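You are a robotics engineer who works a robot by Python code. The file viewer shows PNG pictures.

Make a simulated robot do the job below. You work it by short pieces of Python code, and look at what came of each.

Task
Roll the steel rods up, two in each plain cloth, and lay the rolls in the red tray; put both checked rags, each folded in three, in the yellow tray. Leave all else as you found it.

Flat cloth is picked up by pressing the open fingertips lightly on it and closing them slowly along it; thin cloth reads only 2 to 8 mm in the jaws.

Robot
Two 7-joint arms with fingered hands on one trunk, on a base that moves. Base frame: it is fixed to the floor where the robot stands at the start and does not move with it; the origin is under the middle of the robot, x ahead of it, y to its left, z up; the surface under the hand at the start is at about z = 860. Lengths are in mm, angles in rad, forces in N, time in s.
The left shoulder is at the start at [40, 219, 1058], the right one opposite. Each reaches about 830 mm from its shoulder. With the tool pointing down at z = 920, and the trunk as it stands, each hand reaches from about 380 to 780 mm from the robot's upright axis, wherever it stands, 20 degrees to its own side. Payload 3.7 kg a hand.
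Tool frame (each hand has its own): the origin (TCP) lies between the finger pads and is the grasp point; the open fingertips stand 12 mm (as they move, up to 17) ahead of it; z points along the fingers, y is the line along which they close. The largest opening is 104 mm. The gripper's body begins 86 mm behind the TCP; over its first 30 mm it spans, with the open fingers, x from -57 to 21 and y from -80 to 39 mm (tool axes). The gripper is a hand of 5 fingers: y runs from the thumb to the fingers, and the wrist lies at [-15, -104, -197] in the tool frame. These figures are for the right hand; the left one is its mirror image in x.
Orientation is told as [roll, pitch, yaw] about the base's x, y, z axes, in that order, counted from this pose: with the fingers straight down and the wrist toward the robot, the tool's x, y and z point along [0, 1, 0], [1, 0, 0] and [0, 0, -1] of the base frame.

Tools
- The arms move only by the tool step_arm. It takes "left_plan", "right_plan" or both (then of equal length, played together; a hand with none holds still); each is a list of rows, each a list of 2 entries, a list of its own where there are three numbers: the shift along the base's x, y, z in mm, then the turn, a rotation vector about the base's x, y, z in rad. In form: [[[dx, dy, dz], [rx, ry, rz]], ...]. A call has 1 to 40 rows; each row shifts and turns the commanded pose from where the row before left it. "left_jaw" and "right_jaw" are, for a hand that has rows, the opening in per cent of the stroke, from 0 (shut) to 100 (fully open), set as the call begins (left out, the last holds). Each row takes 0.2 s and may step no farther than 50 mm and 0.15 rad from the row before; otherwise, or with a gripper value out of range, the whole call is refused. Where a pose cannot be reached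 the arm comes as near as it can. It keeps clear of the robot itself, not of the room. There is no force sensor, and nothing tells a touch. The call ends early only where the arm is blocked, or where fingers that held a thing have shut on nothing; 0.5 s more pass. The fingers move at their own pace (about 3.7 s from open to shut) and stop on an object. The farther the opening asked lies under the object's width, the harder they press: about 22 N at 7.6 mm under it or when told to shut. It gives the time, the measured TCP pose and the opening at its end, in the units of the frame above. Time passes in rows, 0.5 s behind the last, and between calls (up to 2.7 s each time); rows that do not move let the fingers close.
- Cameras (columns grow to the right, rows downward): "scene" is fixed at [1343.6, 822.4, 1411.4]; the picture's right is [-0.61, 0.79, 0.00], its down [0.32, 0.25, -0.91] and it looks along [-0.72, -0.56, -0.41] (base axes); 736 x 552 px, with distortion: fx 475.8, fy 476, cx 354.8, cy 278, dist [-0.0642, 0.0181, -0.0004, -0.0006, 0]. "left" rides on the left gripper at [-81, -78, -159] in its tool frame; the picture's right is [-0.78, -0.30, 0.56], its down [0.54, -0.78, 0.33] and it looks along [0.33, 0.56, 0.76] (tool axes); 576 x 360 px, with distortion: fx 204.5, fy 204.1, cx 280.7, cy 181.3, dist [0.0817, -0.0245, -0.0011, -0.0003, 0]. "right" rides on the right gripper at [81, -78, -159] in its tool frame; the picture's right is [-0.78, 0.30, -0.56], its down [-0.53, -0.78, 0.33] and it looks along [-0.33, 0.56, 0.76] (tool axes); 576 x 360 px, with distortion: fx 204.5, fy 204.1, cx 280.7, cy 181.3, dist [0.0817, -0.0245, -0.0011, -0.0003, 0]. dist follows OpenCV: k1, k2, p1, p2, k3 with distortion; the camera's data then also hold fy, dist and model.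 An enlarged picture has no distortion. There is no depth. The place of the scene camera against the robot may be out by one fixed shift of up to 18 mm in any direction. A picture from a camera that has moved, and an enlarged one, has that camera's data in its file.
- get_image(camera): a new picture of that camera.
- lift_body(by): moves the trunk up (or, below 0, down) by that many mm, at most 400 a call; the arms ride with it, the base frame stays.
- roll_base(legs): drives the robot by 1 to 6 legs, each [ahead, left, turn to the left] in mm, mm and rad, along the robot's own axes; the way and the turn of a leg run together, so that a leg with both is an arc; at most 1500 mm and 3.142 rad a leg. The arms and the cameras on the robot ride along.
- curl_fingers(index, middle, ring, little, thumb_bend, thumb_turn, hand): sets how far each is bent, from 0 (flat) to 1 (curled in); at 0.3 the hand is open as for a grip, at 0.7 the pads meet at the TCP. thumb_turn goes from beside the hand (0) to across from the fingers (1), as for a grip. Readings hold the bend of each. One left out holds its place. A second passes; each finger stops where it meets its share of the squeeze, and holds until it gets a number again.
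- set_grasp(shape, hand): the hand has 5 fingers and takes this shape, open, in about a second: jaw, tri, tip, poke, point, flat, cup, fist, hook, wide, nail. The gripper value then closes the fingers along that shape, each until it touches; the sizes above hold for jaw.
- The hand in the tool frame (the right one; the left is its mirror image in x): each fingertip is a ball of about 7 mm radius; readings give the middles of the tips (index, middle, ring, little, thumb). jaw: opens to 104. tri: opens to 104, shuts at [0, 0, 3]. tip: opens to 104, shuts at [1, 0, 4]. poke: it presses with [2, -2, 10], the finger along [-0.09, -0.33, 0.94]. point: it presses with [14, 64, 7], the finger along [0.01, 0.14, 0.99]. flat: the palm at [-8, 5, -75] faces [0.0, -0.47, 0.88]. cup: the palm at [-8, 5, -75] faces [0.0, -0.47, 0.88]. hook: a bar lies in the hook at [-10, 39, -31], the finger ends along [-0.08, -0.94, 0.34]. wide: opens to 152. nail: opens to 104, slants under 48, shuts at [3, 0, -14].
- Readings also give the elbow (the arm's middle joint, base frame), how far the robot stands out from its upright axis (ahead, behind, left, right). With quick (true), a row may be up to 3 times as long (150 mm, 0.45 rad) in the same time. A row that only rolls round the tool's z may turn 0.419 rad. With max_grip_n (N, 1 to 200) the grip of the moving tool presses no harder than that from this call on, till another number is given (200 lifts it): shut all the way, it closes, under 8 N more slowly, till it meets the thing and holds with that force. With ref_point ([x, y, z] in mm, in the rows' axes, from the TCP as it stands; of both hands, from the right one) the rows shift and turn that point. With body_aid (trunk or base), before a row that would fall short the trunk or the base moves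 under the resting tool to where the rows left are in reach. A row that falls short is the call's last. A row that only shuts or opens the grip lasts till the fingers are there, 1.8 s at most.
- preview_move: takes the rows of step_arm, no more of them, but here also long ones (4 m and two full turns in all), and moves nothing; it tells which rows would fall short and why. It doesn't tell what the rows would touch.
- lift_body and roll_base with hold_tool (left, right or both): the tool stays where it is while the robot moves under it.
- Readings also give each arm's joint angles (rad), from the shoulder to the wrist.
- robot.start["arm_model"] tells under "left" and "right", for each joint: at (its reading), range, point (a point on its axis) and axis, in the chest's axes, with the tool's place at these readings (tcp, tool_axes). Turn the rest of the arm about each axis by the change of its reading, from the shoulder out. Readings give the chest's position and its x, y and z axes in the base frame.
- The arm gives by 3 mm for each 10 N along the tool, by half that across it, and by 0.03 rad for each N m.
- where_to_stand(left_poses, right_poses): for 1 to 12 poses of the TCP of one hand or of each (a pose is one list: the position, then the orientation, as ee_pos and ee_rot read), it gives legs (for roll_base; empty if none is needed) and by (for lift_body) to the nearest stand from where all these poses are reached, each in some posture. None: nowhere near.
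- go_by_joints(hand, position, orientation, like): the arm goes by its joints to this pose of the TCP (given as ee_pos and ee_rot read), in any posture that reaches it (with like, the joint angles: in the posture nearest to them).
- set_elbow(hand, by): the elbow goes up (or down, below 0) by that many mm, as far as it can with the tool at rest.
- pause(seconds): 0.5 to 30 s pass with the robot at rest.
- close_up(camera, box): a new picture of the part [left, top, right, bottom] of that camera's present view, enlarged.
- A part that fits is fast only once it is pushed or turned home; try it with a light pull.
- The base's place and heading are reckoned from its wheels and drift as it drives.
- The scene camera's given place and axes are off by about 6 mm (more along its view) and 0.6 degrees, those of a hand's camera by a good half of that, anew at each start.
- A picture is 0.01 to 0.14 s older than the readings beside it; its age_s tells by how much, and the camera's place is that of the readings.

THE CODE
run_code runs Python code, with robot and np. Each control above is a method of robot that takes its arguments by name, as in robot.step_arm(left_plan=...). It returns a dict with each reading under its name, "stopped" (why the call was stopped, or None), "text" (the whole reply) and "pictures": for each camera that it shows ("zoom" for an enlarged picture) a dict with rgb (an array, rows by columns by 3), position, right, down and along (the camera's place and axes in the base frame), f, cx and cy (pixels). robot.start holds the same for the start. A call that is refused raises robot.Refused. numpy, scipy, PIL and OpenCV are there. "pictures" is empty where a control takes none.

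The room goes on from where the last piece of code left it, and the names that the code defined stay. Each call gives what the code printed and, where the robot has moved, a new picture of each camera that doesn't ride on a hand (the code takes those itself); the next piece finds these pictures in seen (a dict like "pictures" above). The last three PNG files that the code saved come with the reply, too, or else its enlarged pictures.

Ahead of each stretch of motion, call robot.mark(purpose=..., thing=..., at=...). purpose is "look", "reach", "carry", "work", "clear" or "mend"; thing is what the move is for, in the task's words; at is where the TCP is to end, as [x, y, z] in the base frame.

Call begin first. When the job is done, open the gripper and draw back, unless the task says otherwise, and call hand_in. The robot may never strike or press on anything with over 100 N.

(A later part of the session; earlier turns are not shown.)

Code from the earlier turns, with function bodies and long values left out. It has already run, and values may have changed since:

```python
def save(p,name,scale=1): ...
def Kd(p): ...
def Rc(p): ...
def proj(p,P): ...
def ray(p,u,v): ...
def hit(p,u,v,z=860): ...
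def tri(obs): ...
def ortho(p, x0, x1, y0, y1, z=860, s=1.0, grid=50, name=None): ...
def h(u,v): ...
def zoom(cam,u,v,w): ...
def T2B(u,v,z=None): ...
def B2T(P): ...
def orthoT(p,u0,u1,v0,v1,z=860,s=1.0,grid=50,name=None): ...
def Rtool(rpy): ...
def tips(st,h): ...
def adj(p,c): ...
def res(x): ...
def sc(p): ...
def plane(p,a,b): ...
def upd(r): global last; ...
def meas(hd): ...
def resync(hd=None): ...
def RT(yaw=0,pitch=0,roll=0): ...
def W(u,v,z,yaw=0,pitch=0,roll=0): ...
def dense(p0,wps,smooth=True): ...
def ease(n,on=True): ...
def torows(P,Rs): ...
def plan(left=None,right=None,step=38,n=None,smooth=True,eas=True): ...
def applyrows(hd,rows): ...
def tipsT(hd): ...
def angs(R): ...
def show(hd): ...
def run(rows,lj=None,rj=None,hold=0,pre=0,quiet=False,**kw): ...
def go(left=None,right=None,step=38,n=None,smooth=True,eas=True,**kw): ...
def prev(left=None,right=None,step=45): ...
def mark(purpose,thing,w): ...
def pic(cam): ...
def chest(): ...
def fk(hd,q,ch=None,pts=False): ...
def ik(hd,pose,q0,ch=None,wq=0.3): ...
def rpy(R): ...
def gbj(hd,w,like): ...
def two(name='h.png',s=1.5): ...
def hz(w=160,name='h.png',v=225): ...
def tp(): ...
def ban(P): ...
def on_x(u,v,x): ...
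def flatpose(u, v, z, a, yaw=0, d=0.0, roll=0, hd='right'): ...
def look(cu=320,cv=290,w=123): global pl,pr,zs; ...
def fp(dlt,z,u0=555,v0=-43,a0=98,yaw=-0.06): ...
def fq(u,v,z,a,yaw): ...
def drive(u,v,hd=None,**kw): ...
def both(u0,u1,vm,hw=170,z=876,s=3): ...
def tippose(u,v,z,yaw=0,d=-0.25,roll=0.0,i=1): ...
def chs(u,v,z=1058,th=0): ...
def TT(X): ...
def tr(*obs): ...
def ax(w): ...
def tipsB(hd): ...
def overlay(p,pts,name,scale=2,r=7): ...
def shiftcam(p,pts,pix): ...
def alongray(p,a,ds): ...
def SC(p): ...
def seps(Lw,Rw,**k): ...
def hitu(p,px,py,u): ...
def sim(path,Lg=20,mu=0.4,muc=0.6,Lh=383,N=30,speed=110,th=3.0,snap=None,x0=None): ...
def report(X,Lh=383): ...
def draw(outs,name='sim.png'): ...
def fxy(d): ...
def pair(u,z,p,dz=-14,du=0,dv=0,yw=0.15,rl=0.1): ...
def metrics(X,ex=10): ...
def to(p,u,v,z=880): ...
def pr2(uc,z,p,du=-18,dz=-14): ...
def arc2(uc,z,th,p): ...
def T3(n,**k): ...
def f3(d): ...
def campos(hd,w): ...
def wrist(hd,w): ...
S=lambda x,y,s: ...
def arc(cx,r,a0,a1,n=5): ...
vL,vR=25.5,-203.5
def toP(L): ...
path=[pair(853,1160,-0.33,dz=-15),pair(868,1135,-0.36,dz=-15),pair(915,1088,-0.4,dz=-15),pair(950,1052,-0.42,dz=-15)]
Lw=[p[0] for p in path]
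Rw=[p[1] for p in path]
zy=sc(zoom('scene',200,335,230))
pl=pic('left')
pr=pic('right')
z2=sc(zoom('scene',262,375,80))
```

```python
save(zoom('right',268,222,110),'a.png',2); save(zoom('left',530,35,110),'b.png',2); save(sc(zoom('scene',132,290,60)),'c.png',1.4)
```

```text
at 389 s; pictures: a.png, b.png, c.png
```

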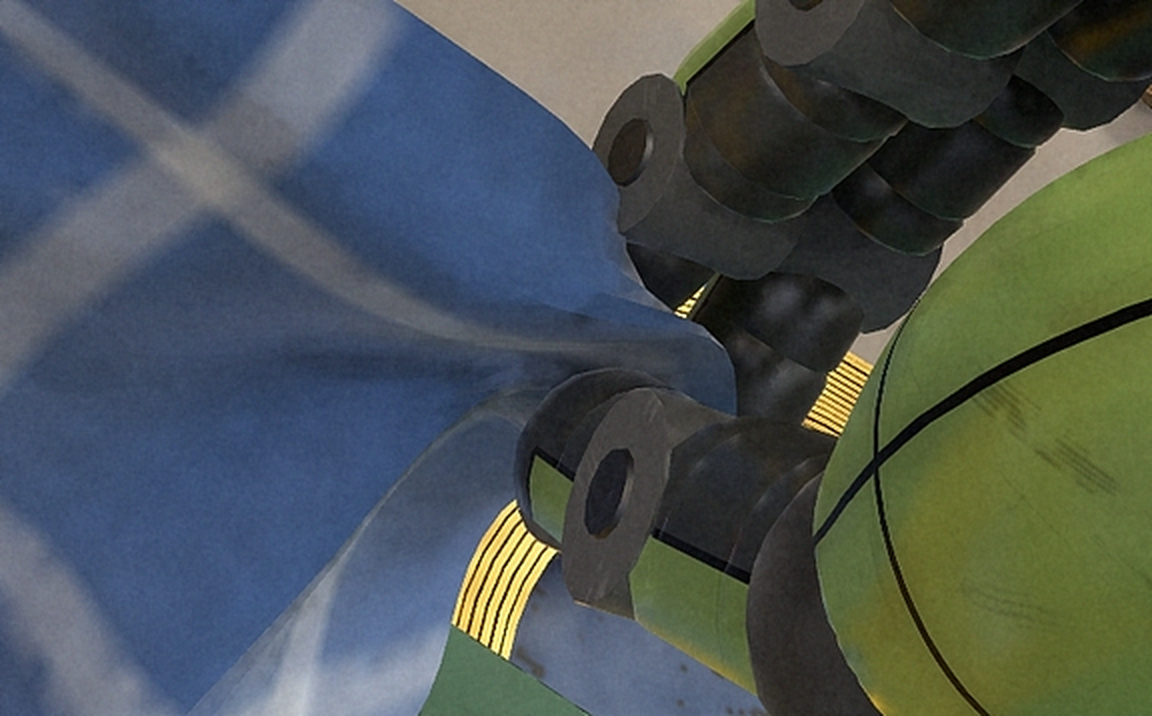

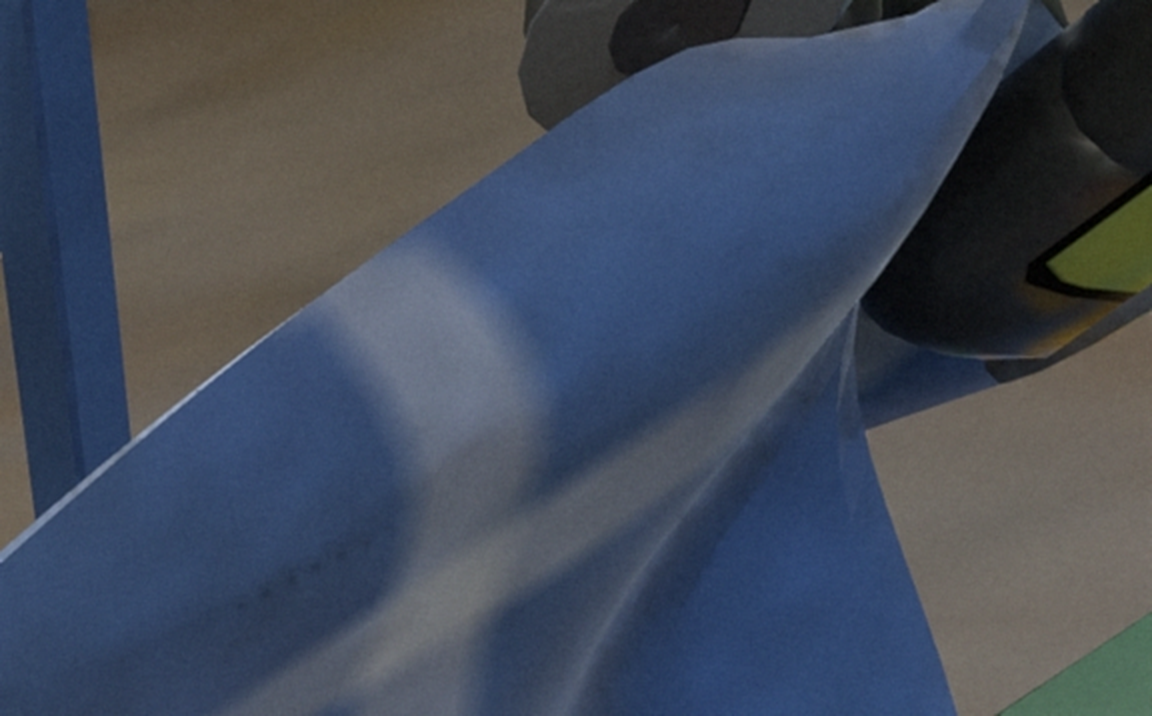

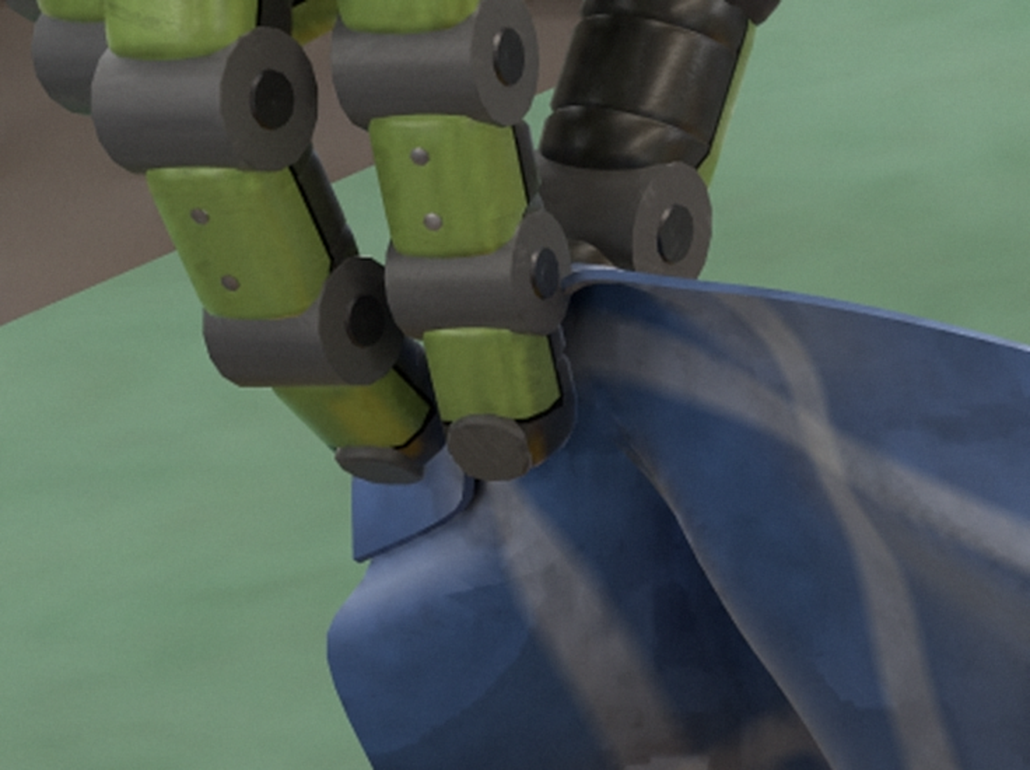

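```python
path=[pair(982,1026,-0.5,dz=-15),pair(1001,1008,-0.56,dz=-14,du=-2)]
Lw=[p[0] for p in path]; Rw=[p[1] for p in path]
r=prev(left=Lw,right=Rw)
go(left=Lw,right=Rw,n=5)
zy=sc(zoom('scene',190,335,230)); save(zy,'b.png',1.6)
pl=pic('left'); pr=pic('right'); save(pl,'a.png',2); save(pr,'c.png',2)
```

```text
every row is in reach
left fingertips at the last pose, as now bent (base frame): [[973.0, 230.0, 992.0], [976.0, 249.0, 991.0], [931.0, 269.0, 1046.0], [927.0, 281.0, 1048.0], [962.0, 240.0, 985.0]]
right fingertips at the last pose, as now bent (base frame): [[1020.0, 27.0, 1007.0], [1026.0, 11.0, 1003.0], [998.0, -25.0, 1059.0], [999.0, -37.0, 1062.0], [1012.0, 16.0, 999.0]]
left T [998.9  23.7 993.8] ypr [-0.151 -0.557 -0.101] err [-0.1 -1.8 -0.2] w 0.0 q [ 1.57  0.36 -1.34  0.93  0.9  -0.63  0.65] t 390.7
right T [1001.  -204.4 1008.2] ypr [ 0.149 -0.558  0.106] err [ 0.  -0.9  0.2] w 0.0 q [ 1.69  0.37 -1.57  0.91  1.06 -0.55  0.7 ] t 390.7
at 391 s; pictures: scene, b.png, a.png, c.png
```

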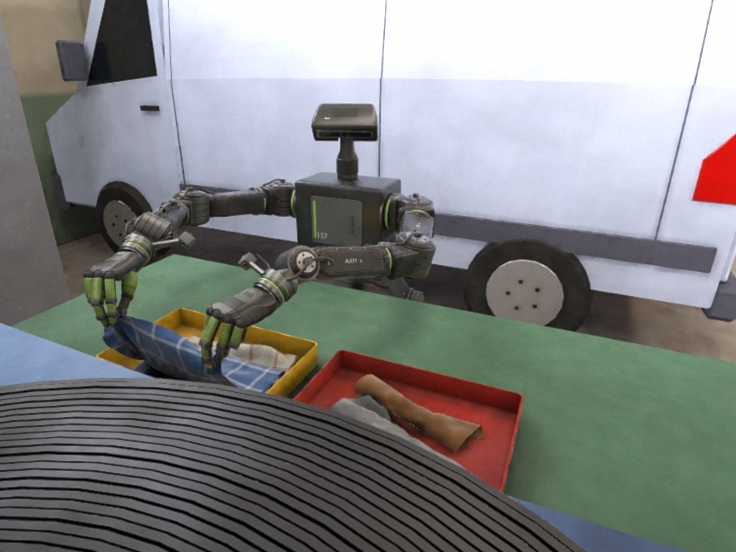

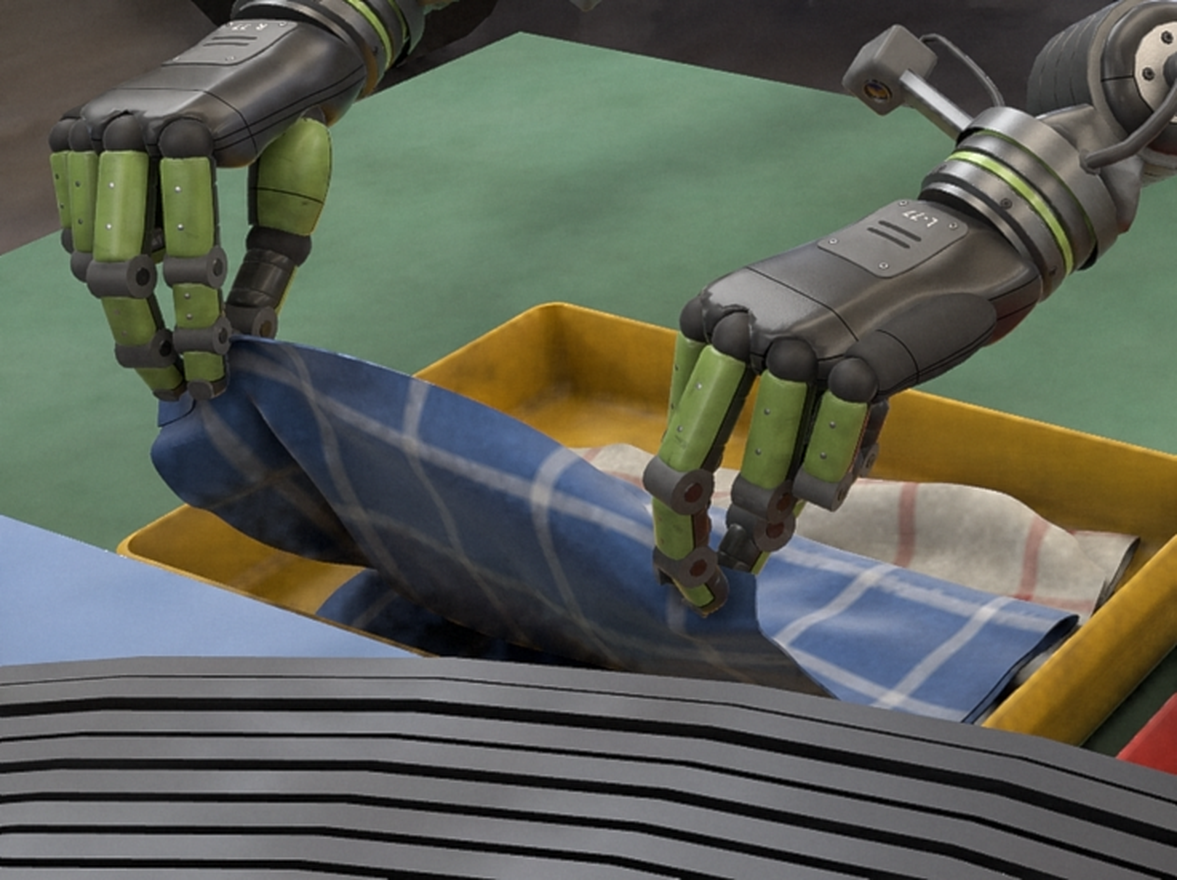

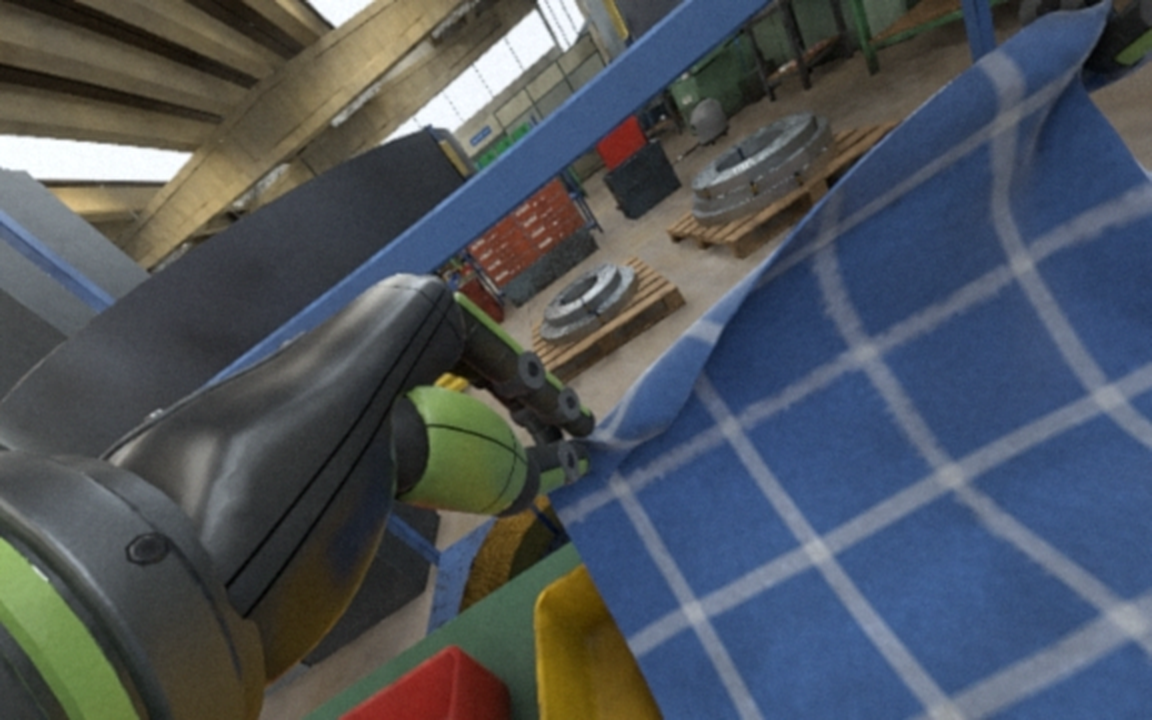

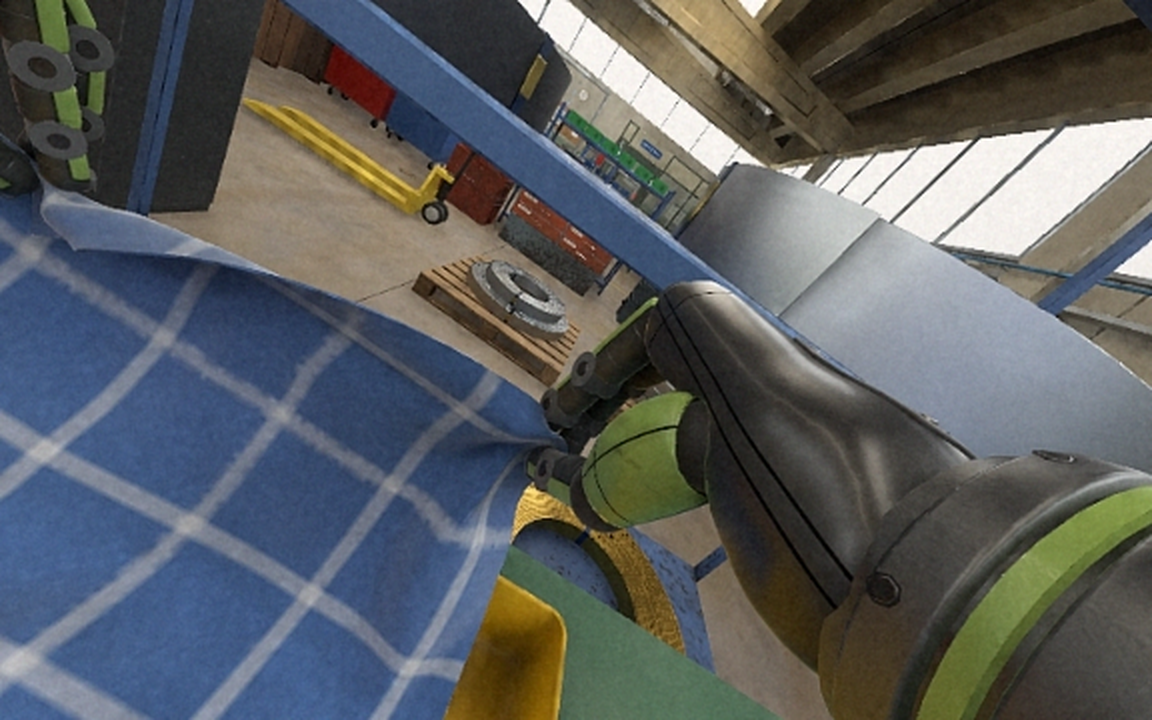

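```python
for k,a,b in [('r2c4',(730,425),(163,340)),('r2c3',(865,355),(283,415)),('r2c2',(1020,262),(392,487)),('r3c4',(817,552),(45,452)),('r3c3',(950,478),(192,525)),('r3c2',(1105,398),(310,595)),('r4c3',(1130,615),(20,655))]:
    print(k,tr((pl,*S(*a,2)),(pr,*S(*b,2))))
print('r2c3 scene',tr((pl,*S(865,355,2)),(zy,*S(460,560,1.6))),'r2c4',tr((pl,*S(730,425,2)),(zy,*S(575,612,1.6))))
for k,p_ in {'r3c5':(693,612),'r3c4':(817,552),'r3c3':(950,478),'r4c4':(940,715),'r4c3':(1130,615)}.items():
    print(k,[TT(hit(pl,*S(*p_,2),z=z_)).round(0) for z_ in (885,895,905)])
for k,p_ in {'r3c1':(408,667),'r3c2':(310,595)}.items():
    print(k,[TT(hit(pr,*S(*p_,2),z=z_)).round(0) for z_ in (885,895,905)])
for k,p_ in {'r4c5':(892,700),'r4c4':(780,640),'r5c5':(985,610),'r5c4':(868,578),'creaseL':(1078,620)}.items():
    print(k,[TT(hit(zy,*S(*p_,1.6),z=z_)).round(0) for z_ in (880,886,892)])
```

```text
r2c4 (array([990. , -41.2, 955.2]), array([2.9, 2.9]))
r2c3 (array([981.4, -99.6, 959.2]), array([1.7, 1.7]))
r2c2 (array([ 972.6, -154.3,  966.1]), array([2.9, 2.9]))
r3c4 (array([957. , -38.2, 907.2]), array([0.7, 0.7]))
r3c3 (array([957.7, -96.8, 907.7]), array([0.6, 0.6]))
r3c2 (array([ 952.8, -152.2,  912.4]), array([1.1, 1.1]))
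r4c3 (array([905.1, -94.2, 901.6]), array([1., 1.]))
r2c3 scene (array([987.2, -99. , 951.6]), array([5.3, 5.3])) r2c4 (array([995. , -38. , 950.5]), array([4.7, 4.7]))
r3c5 [array([976.,  25., 885.]), array([969.,  23., 895.]), array([962.,  21., 905.])]
r3c4 [array([972., -41., 885.]), array([966., -40., 895.]), array([959., -38., 905.])]
r3c3 [array([ 973., -107.,  885.]), array([ 967., -102.,  895.]), array([960., -98., 905.])]
r4c4 [array([909., -36., 885.]), array([906., -35., 895.]), array([902., -34., 905.])]
r4c3 [array([ 910., -101.,  885.]), array([906., -97., 895.]), array([903., -93., 905.])]
r3c1 [array([ 961., -208.,  885.]), array([ 955., -206.,  895.]), array([ 950., -204.,  905.])]
r3c2 [array([ 967., -151.,  885.]), array([ 962., -151.,  895.]), array([ 956., -152.,  905.])]
r4c5 [array([915.,  34., 880.]), array([921.,  39., 886.]), array([928.,  45., 892.])]
r4c4 [array([902., -29., 880.]), array([908., -23., 886.]), array([915., -17., 892.])]
r5c5 [array([851.,  31., 880.]), array([858.,  37., 886.]), array([865.,  42., 892.])]
r5c4 [array([852., -25., 880.]), array([859., -19., 886.]), array([866., -12., 892.])]
creaseL [array([841.,  69., 880.]), array([848.,  74., 886.]), array([856.,  79., 892.])]
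at 391 s; pictures: none, as the robot has not moved
```

```python
def pair2(u,z,pl_,pr_,du,dz): return W(u+du,vL,z+dz,-0.15,pl_,-0.1),W(u,vR,z,0.15,pr_,0.1)
path=[pair2(994,995,-0.55,-0.56,-2,-14),pair2(966,990,-0.45,-0.52,0,-14),pair2(932,982,-0.3,-0.48,4,-13),pair2(900,963,-0.15,-0.45,8,-10)]
Lw=[p[0] for p in path]; Rw=[p[1] for p in path]
r=prev(left=Lw,right=Rw)
mark('work','blue checked rag, fold in three in the yellow tray',W(868,vR,915))
go(left=Lw,right=Rw,n=9)
zy=sc(zoom('scene',200,345,200)); save(zy,'b.png',1.6)
pl=pic('left'); pr=pic('right'); save(pl,'a.png',2); save(pr,'c.png',2)
```

```text
every row is in reach
left fingertips at the last pose, as now bent (base frame): [[883.0, 210.0, 950.0], [885.0, 229.0, 948.0], [866.0, 251.0, 1015.0], [863.0, 263.0, 1019.0], [870.0, 219.0, 947.0]]
right fingertips at the last pose, as now bent (base frame): [[921.0, 5.0, 962.0], [927.0, -11.0, 958.0], [905.0, -44.0, 1018.0], [906.0, -57.0, 1021.0], [912.0, -6.0, 955.0]]
left T [908.1  23.5 953.2] ypr [-0.149 -0.147 -0.101] err [ 0.1 -2.   0.2] w 0.0 q [ 1.6   0.44 -1.36  1.14  1.14 -1.06  0.63] t 393.6
right T [ 899.2 -203.6  963.8] ypr [ 0.155 -0.452  0.098] err [-0.8 -0.1  0.8] w 0.0 q [ 1.66  0.62 -1.58  1.49  0.81 -0.79  1.07] t 393.6
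at 394 s; pictures: scene, b.png, a.png, c.png
```

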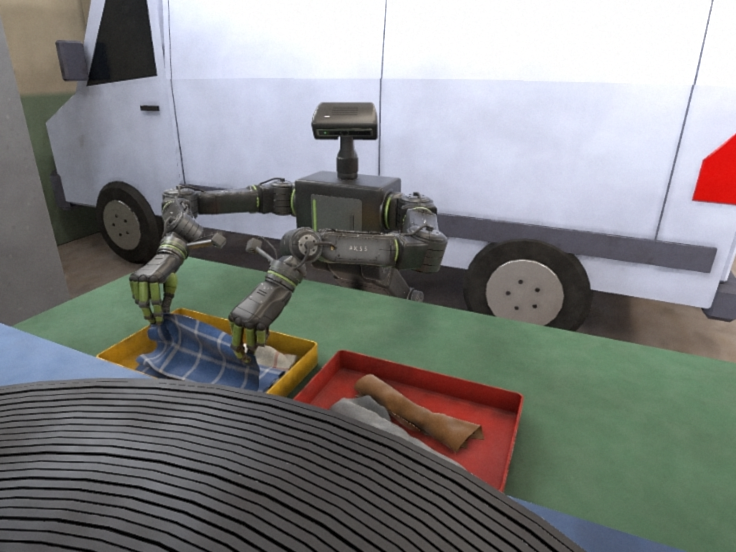

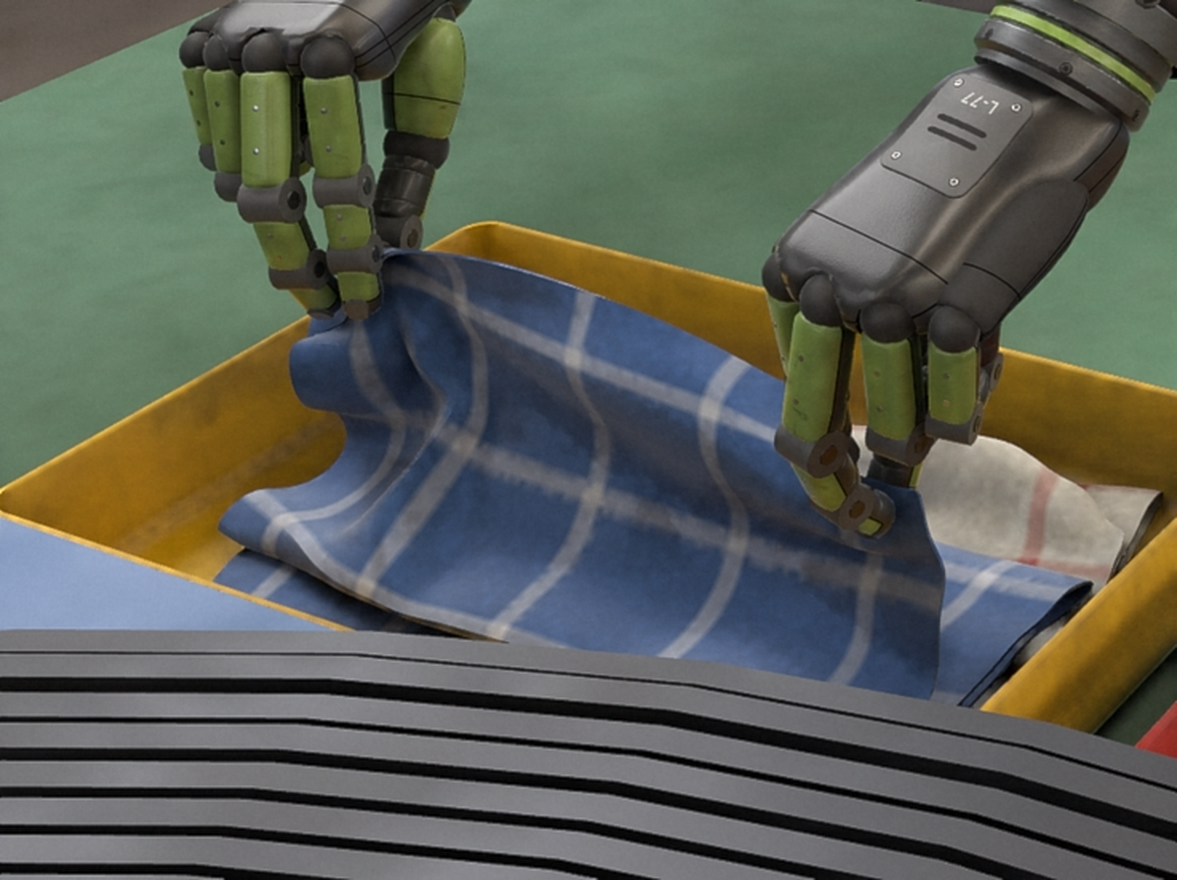

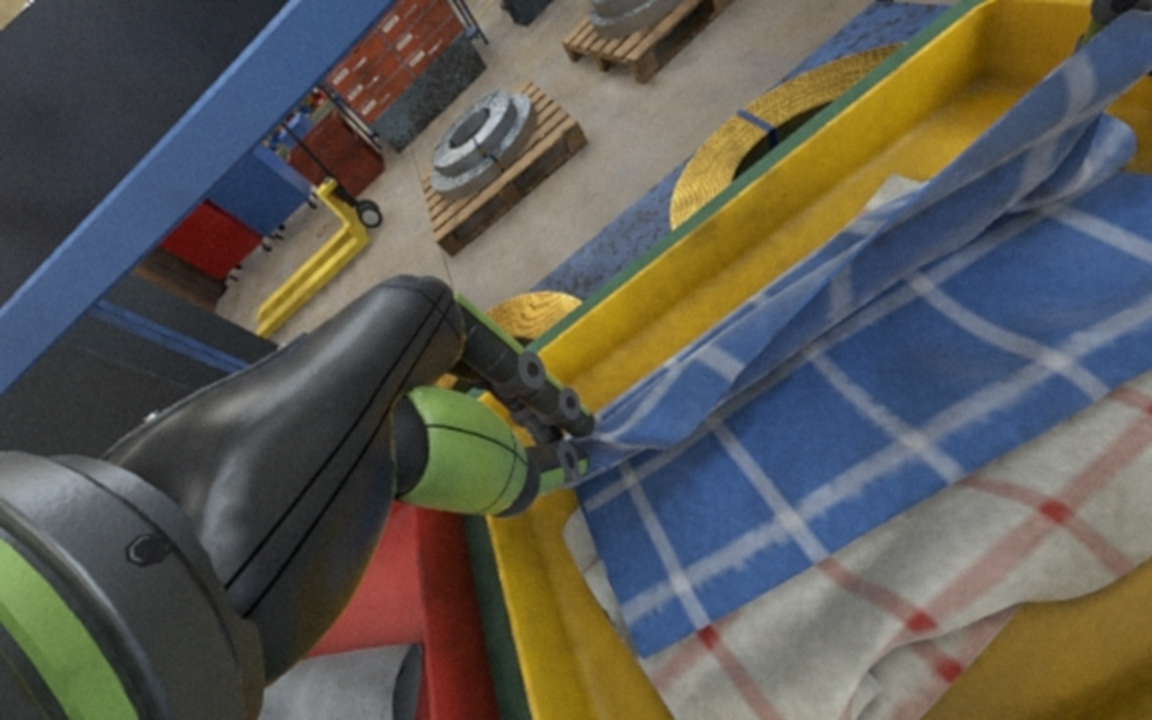

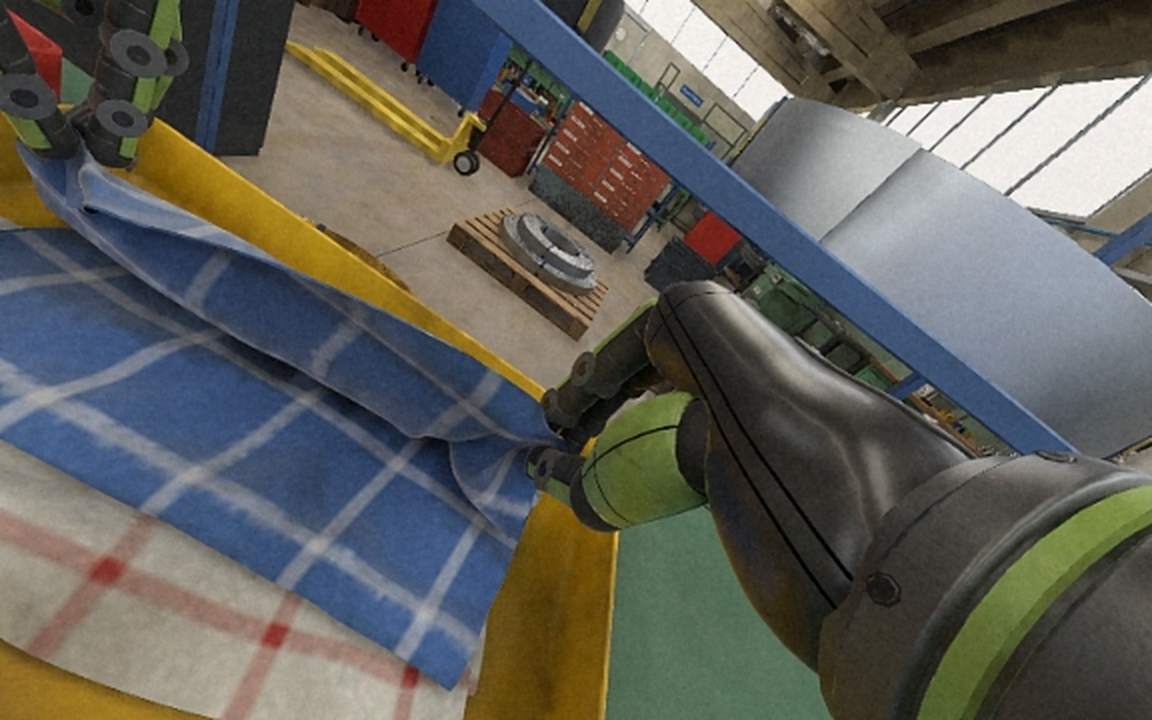

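```python
for k,p_ in {'apexR':(218,525),'r3c1':(285,520),'r3c2':(372,585),'r3c3':(497,635),'edge mid':(440,622),'lowhemR':(215,580),'r2c3':(597,497),'r2c2':(463,445),'r2c4':(737,545),'r2c5':(868,582)}.items():
    print(k,[TT(hit(zy,*S(*p_,1.6),z=z_)).round(0) for z_ in (880,890,900,910)])
for k,a,b in [('r5c4',(790,518),(25,400)),('r5c3',(917,440),(178,483)),('r5c2',(1058,362),(322,543)),('cr c3',(957,478),(147,513)),('cr c2',(1103,397),(283,587)),('beige',(1053,513),(105,572))]:
    print(k,tr((pl,*S(*a,2)),(pr,*S(*b,2))))
print('r5c5',tr((pl,*S(678,582,2)),(zy,*S(990,573,1.6))),'creaseL',tr((pl,*S(641,660,2)),(zy,*S(1092,585,1.6))))
a=zoom('left',300,232,110); b=zoom('right',45,95,110); save(a,'a.png',2); save(b,'b.png',2)
orthoT(pl,760,1020,-280,120,z=885,s=2.6,name='c.png')
```

```text
apexR [array([ 940., -233.,  880.]), array([ 951., -219.,  890.]), array([ 961., -205.,  900.]), array([ 971., -191.,  910.])]
r3c1 [array([ 928., -214.,  880.]), array([ 938., -200.,  890.]), array([ 949., -187.,  900.]), array([ 959., -173.,  910.])]
r3c2 [array([ 945., -155.,  880.]), array([ 955., -143.,  890.]), array([ 965., -130.,  900.]), array([ 975., -118.,  910.])]
r3c3 [array([949., -96., 880.]), array([959., -84., 890.]), array([969., -73., 900.]), array([979., -61., 910.])]
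edge mid [array([ 951., -118.,  880.]), array([ 961., -106.,  890.]), array([971., -94., 900.]), array([981., -82., 910.])]
lowhemR [array([ 966., -206.,  880.]), array([ 975., -193.,  890.]), array([ 985., -179.,  900.]), array([ 995., -166.,  910.])]
r2c3 [array([ 869., -124.,  880.]), array([ 881., -112.,  890.]), array([ 892., -100.,  900.]), array([904., -88., 910.])]
r2c2 [array([ 863., -194.,  880.]), array([ 874., -181.,  890.]), array([ 886., -167.,  900.]), array([ 898., -154.,  910.])]
r2c4 [array([872., -58., 880.]), array([884., -47., 890.]), array([895., -36., 900.]), array([907., -26., 910.])]
r2c5 [array([871.,  -3., 880.]), array([882.,   7., 890.]), array([894.,  17., 900.]), array([906.,  27., 910.])]
r5c4 (array([847.1, -33.1, 888.5]), array([3.4, 3.4]))
r5c3 (array([846.6, -91.6, 892.1]), array([4.1, 4.1]))
r5c2 (array([ 847.6, -146. ,  895.1]), array([0.9, 0.9]))
cr c3 (array([832.6, -92.1, 888. ]), array([1.3, 1.3]))
cr c2 (array([ 831.6, -145.3,  889.8]), array([1.5, 1.5]))
beige (array([ 811. , -101.3,  893.5]), array([0.7, 0.7]))
r5c5 (array([851.5,  29.5, 880.3]), array([3.9, 3.9])) creaseL (array([835.4,  63. , 875.2]), array([1.7, 1.7]))
at 394 s; pictures: a.png, b.png, c.png
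```

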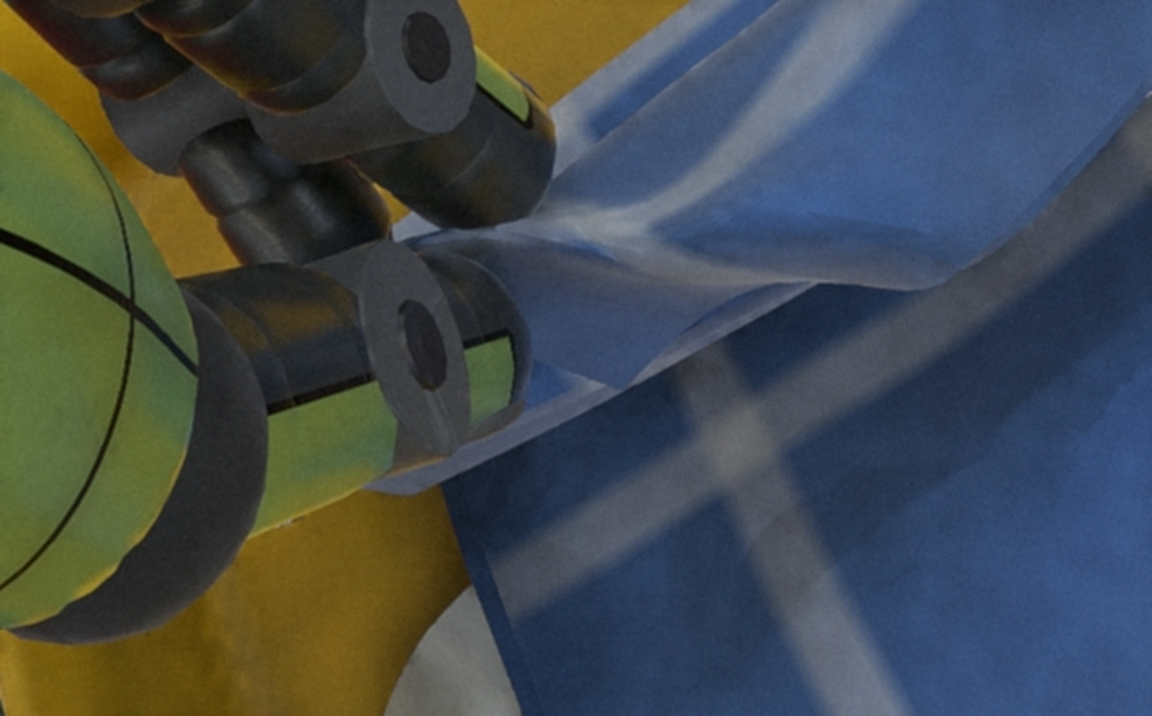

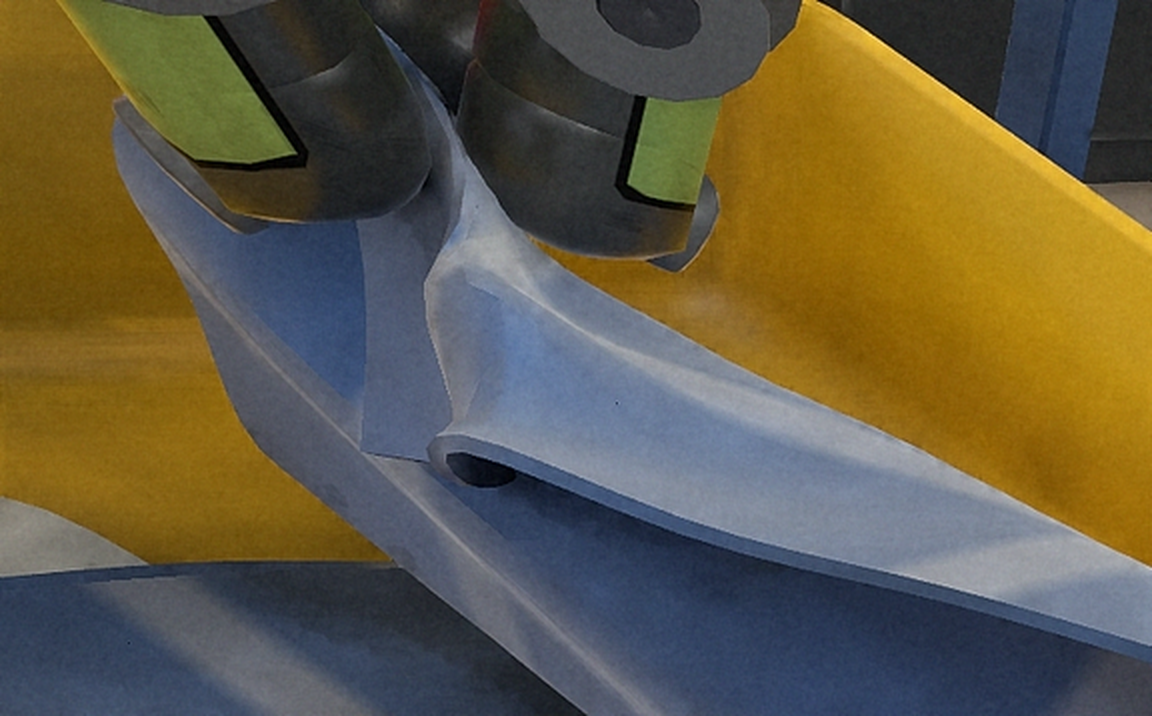

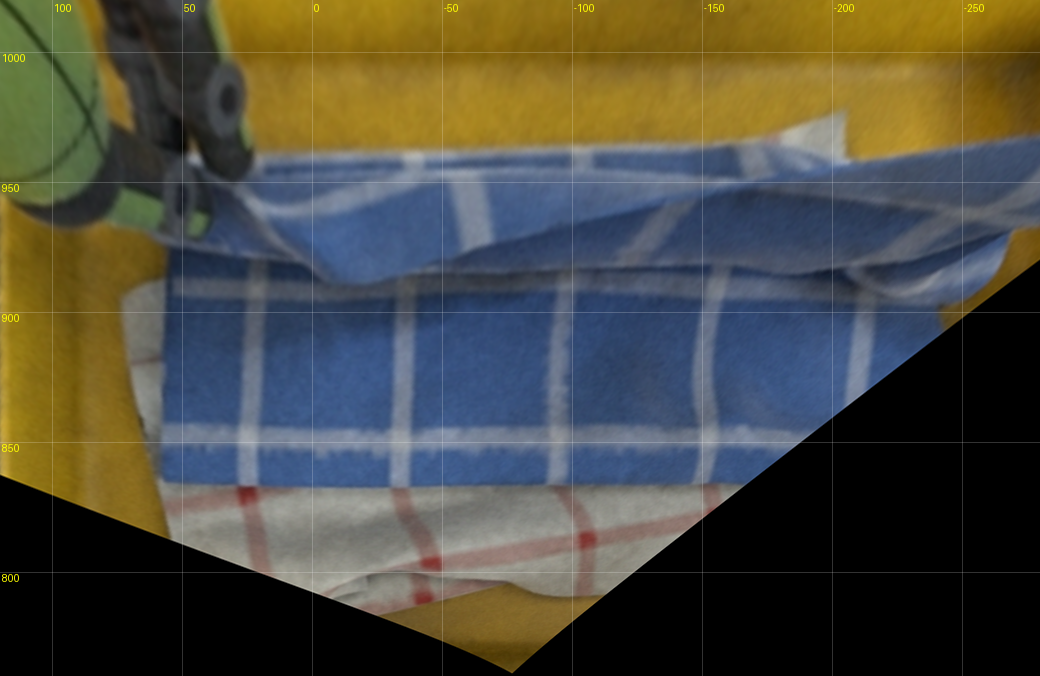

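```python
print('tip',tr((a,*S(622,388,2)),(b,*S(362,452,2))), TT(tipsB('left')[2]))
Lw=[W(886,vL,941,-0.15,0.02,-0.08),W(866,vL,926,-0.15,0.15,-0.06)]
Rw=[W(876,vR,946,0.15,-0.45,0.08),W(856,vR,926,0.15,-0.45,0.06)]
r=prev(left=Lw,right=Rw)
if 'every row' in r['text']:
    go(left=Lw,right=Rw,n=5)
    tp()
    zy=sc(zoom('scene',215,350,180)); save(zy,'c.png',1.6)
    a=zoom('left',300,232,130); b=zoom('right',50,110,130); save(a,'a.png',2); save(b,'b.png',2)
```

```text
tip (array([899.6,  20.8, 922.7]), array([1.2, 1.2])) [896.9  24.8 947.8]
every row is in reach
left fingertips at the last pose, as now bent (base frame): [[841.0, 201.0, 923.0], [843.0, 221.0, 920.0], [844.0, 241.0, 991.0], [843.0, 253.0, 995.0], [828.0, 211.0, 924.0]]
right fingertips at the last pose, as now bent (base frame): [[878.0, -5.0, 924.0], [884.0, -21.0, 922.0], [860.0, -52.0, 982.0], [861.0, -65.0, 985.0], [869.0, -16.0, 918.0]]
left T [866.1  23.9 926.1] ypr [-0.147  0.154 -0.058] err [ 0.1 -1.6  0.1] w 0.0 q [ 1.63  0.35 -1.37  1.01  1.3  -1.33  0.54] t 395.1
right T [ 855.4 -204.1  926.2] ypr [ 0.148 -0.449  0.061] err [-0.6 -0.6  0.2] w 0.0 q [ 1.62  0.7  -1.62  1.72  0.63 -0.9   1.26] t 395.1
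left [[864.9, 13.4, 923.1], [870.8, 32.0, 920.6], [853.9, 25.5, 924.3]] [0.7, 0.7, 1.0, 1.0, 0.7, 1.0]
right [[856.1, -195.8, 924.5], [857.5, -212.6, 921.2], [844.6, -204.0, 917.9]] [0.71, 0.72, 1.0, 1.0, 0.65, 1.0]
at 395 s; pictures: scene, c.png, a.png, b.png
```

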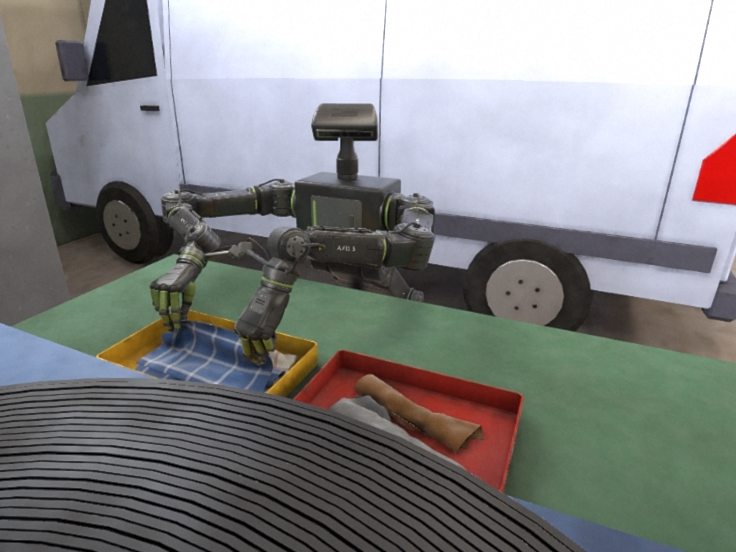

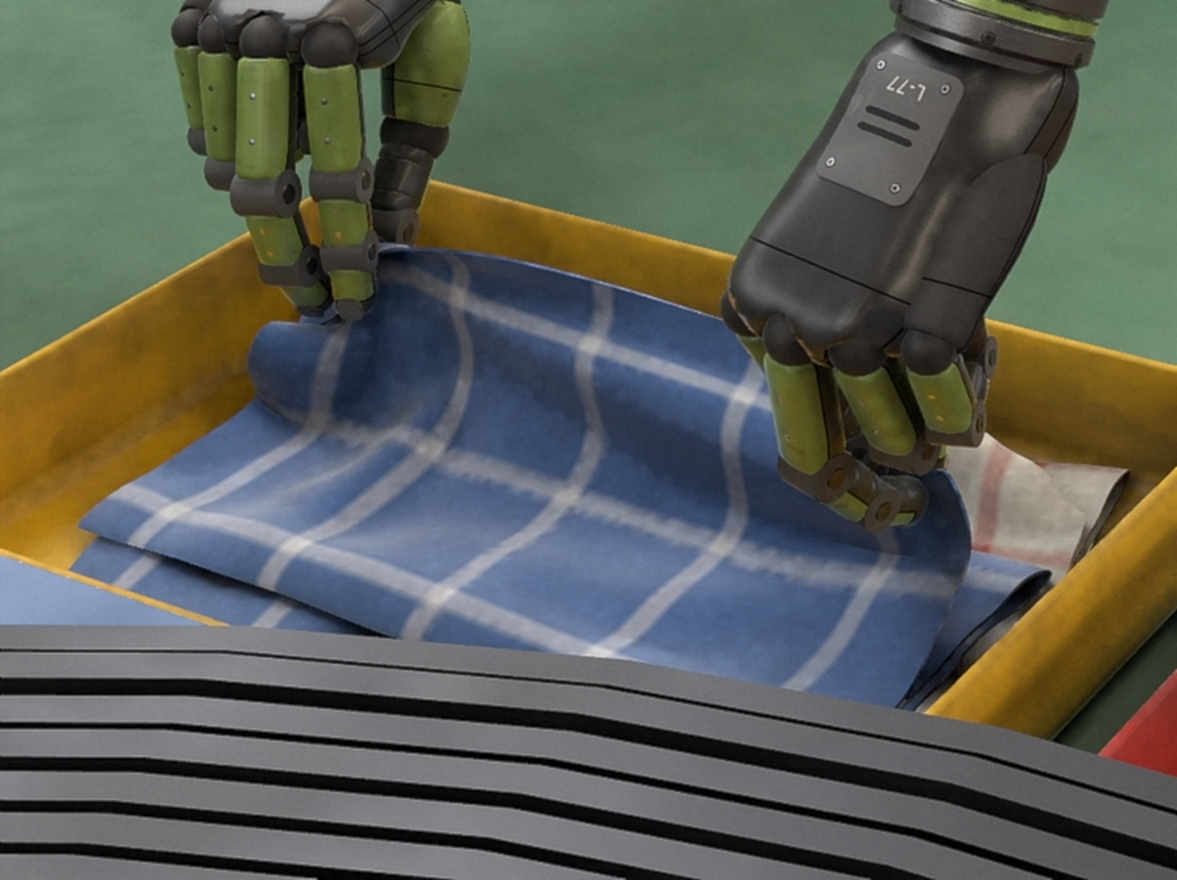

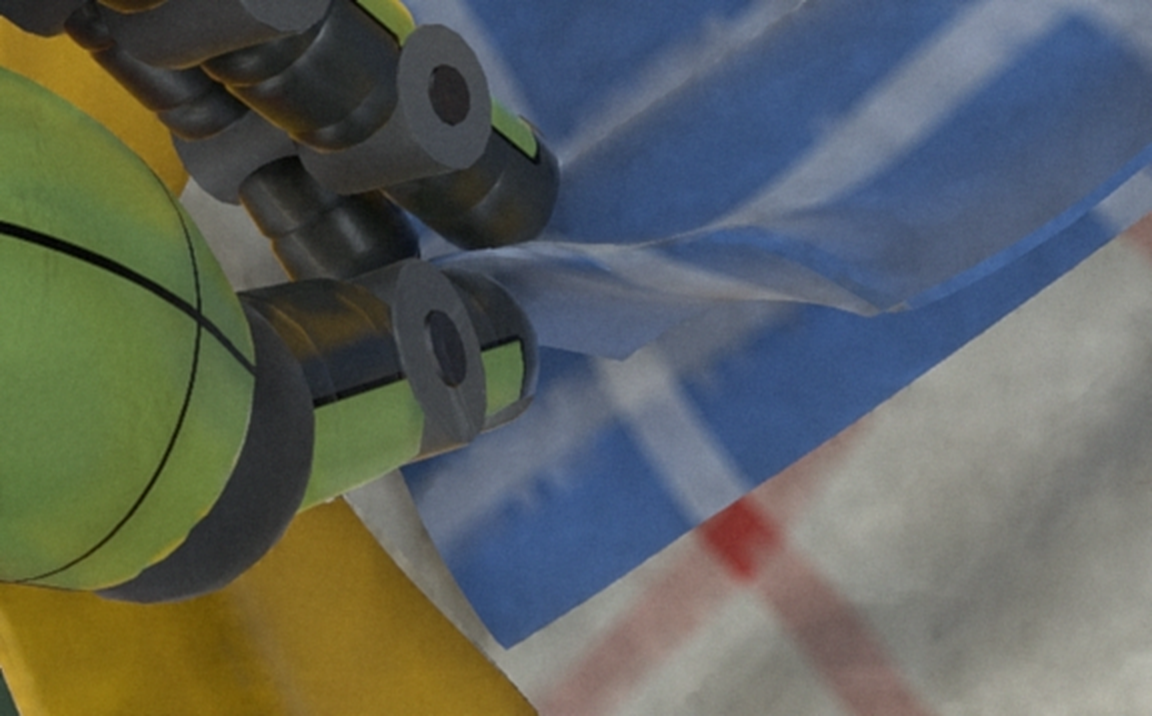

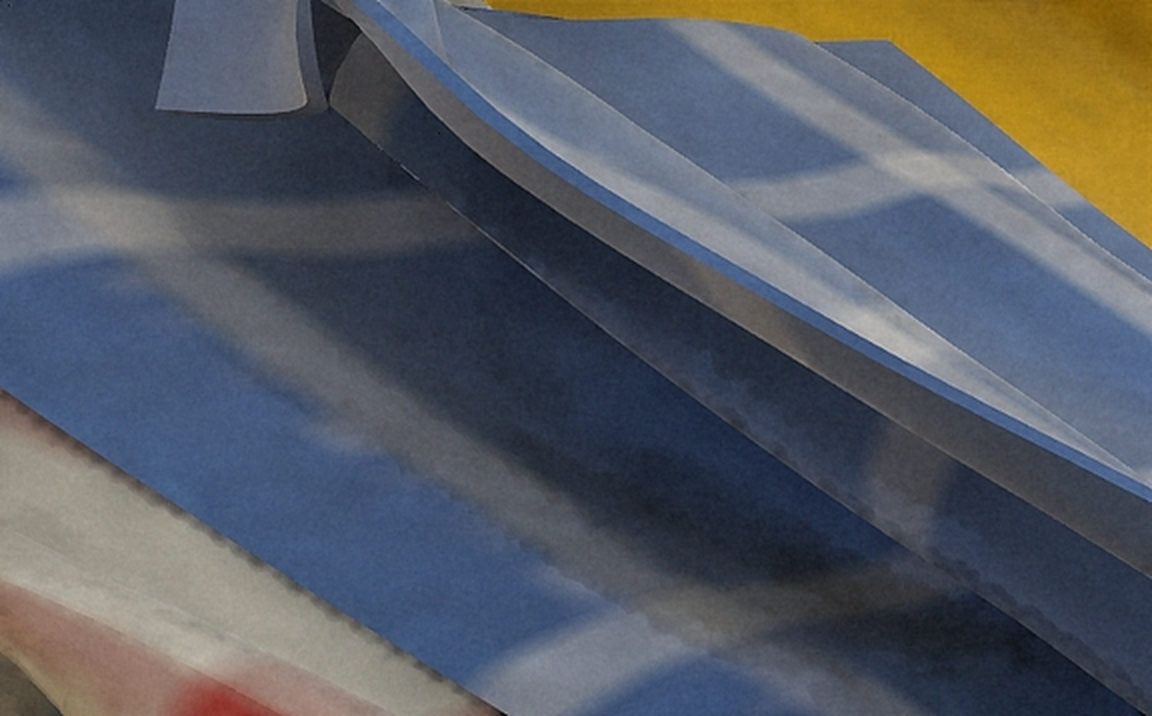

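```python
for k,p_ in {'apexR':(80,525),'apexc1':(135,545),'apexc2':(262,588),'apexc3':(408,640),'r3c1':(175,512),'r3c2':(290,548),'r3c3':(442,595),'r3c4':(600,655),'r2c1':(318,425),'r2c2':(428,447),'r2c3':(570,497),'r2c4':(725,545),'r2c5':(880,575),'creaseL':(1050,572)}.items():
    print(k,[TT(hit(zy,*S(*p_,1.6),z=z_)).round(0) for z_ in (878,884,890)])
print('tip',tr((a,*S(625,358,2)),(b,*S(157,108,2))), TT(tipsB('left')[2]))
pl=pic('left'); pr=pic('right'); save(pl,'a.png',2); save(pr,'b.png',2)
orthoT(pl,760,1020,-280,120,z=885,s=2.6,name='c.png')
```

```text
apexR [array([ 945., -226.,  878.]), array([ 951., -218.,  884.]), array([ 957., -210.,  890.])]
apexc1 [array([ 946., -202.,  878.]), array([ 952., -194.,  884.]), array([ 958., -186.,  890.])]
apexc2 [array([ 946., -148.,  878.]), array([ 952., -141.,  884.]), array([ 958., -133.,  890.])]
apexc3 [array([948., -88., 878.]), array([954., -82., 884.]), array([960., -75., 890.])]
r3c1 [array([ 927., -205.,  878.]), array([ 933., -197.,  884.]), array([ 939., -189.,  890.])]
r3c2 [array([ 926., -157.,  878.]), array([ 933., -149.,  884.]), array([ 939., -142.,  890.])]
r3c3 [array([926., -96., 878.]), array([932., -89., 884.]), array([938., -82., 890.])]
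r3c4 [array([929., -32., 878.]), array([935., -26., 884.]), array([942., -19., 890.])]
r2c1 [array([ 868., -203.,  878.]), array([ 875., -195.,  884.]), array([ 882., -186.,  890.])]
r2c2 [array([ 863., -160.,  878.]), array([ 870., -152.,  884.]), array([ 877., -144.,  890.])]
r2c3 [array([866., -97., 878.]), array([873., -90., 884.]), array([880., -83., 890.])]
r2c4 [array([867., -35., 878.]), array([874., -28., 884.]), array([881., -22., 890.])]
r2c5 [array([860.,  19., 878.]), array([867.,  25., 884.]), array([874.,  30., 890.])]
creaseL [array([836.,  66., 878.]), array([844.,  71., 884.]), array([851.,  76., 890.])]
tip (array([851.3,  21.8, 897.6]), array([1.2, 1.2])) [853.9  25.5 924.3]
at 395 s; pictures: a.png, b.png, c.png
```

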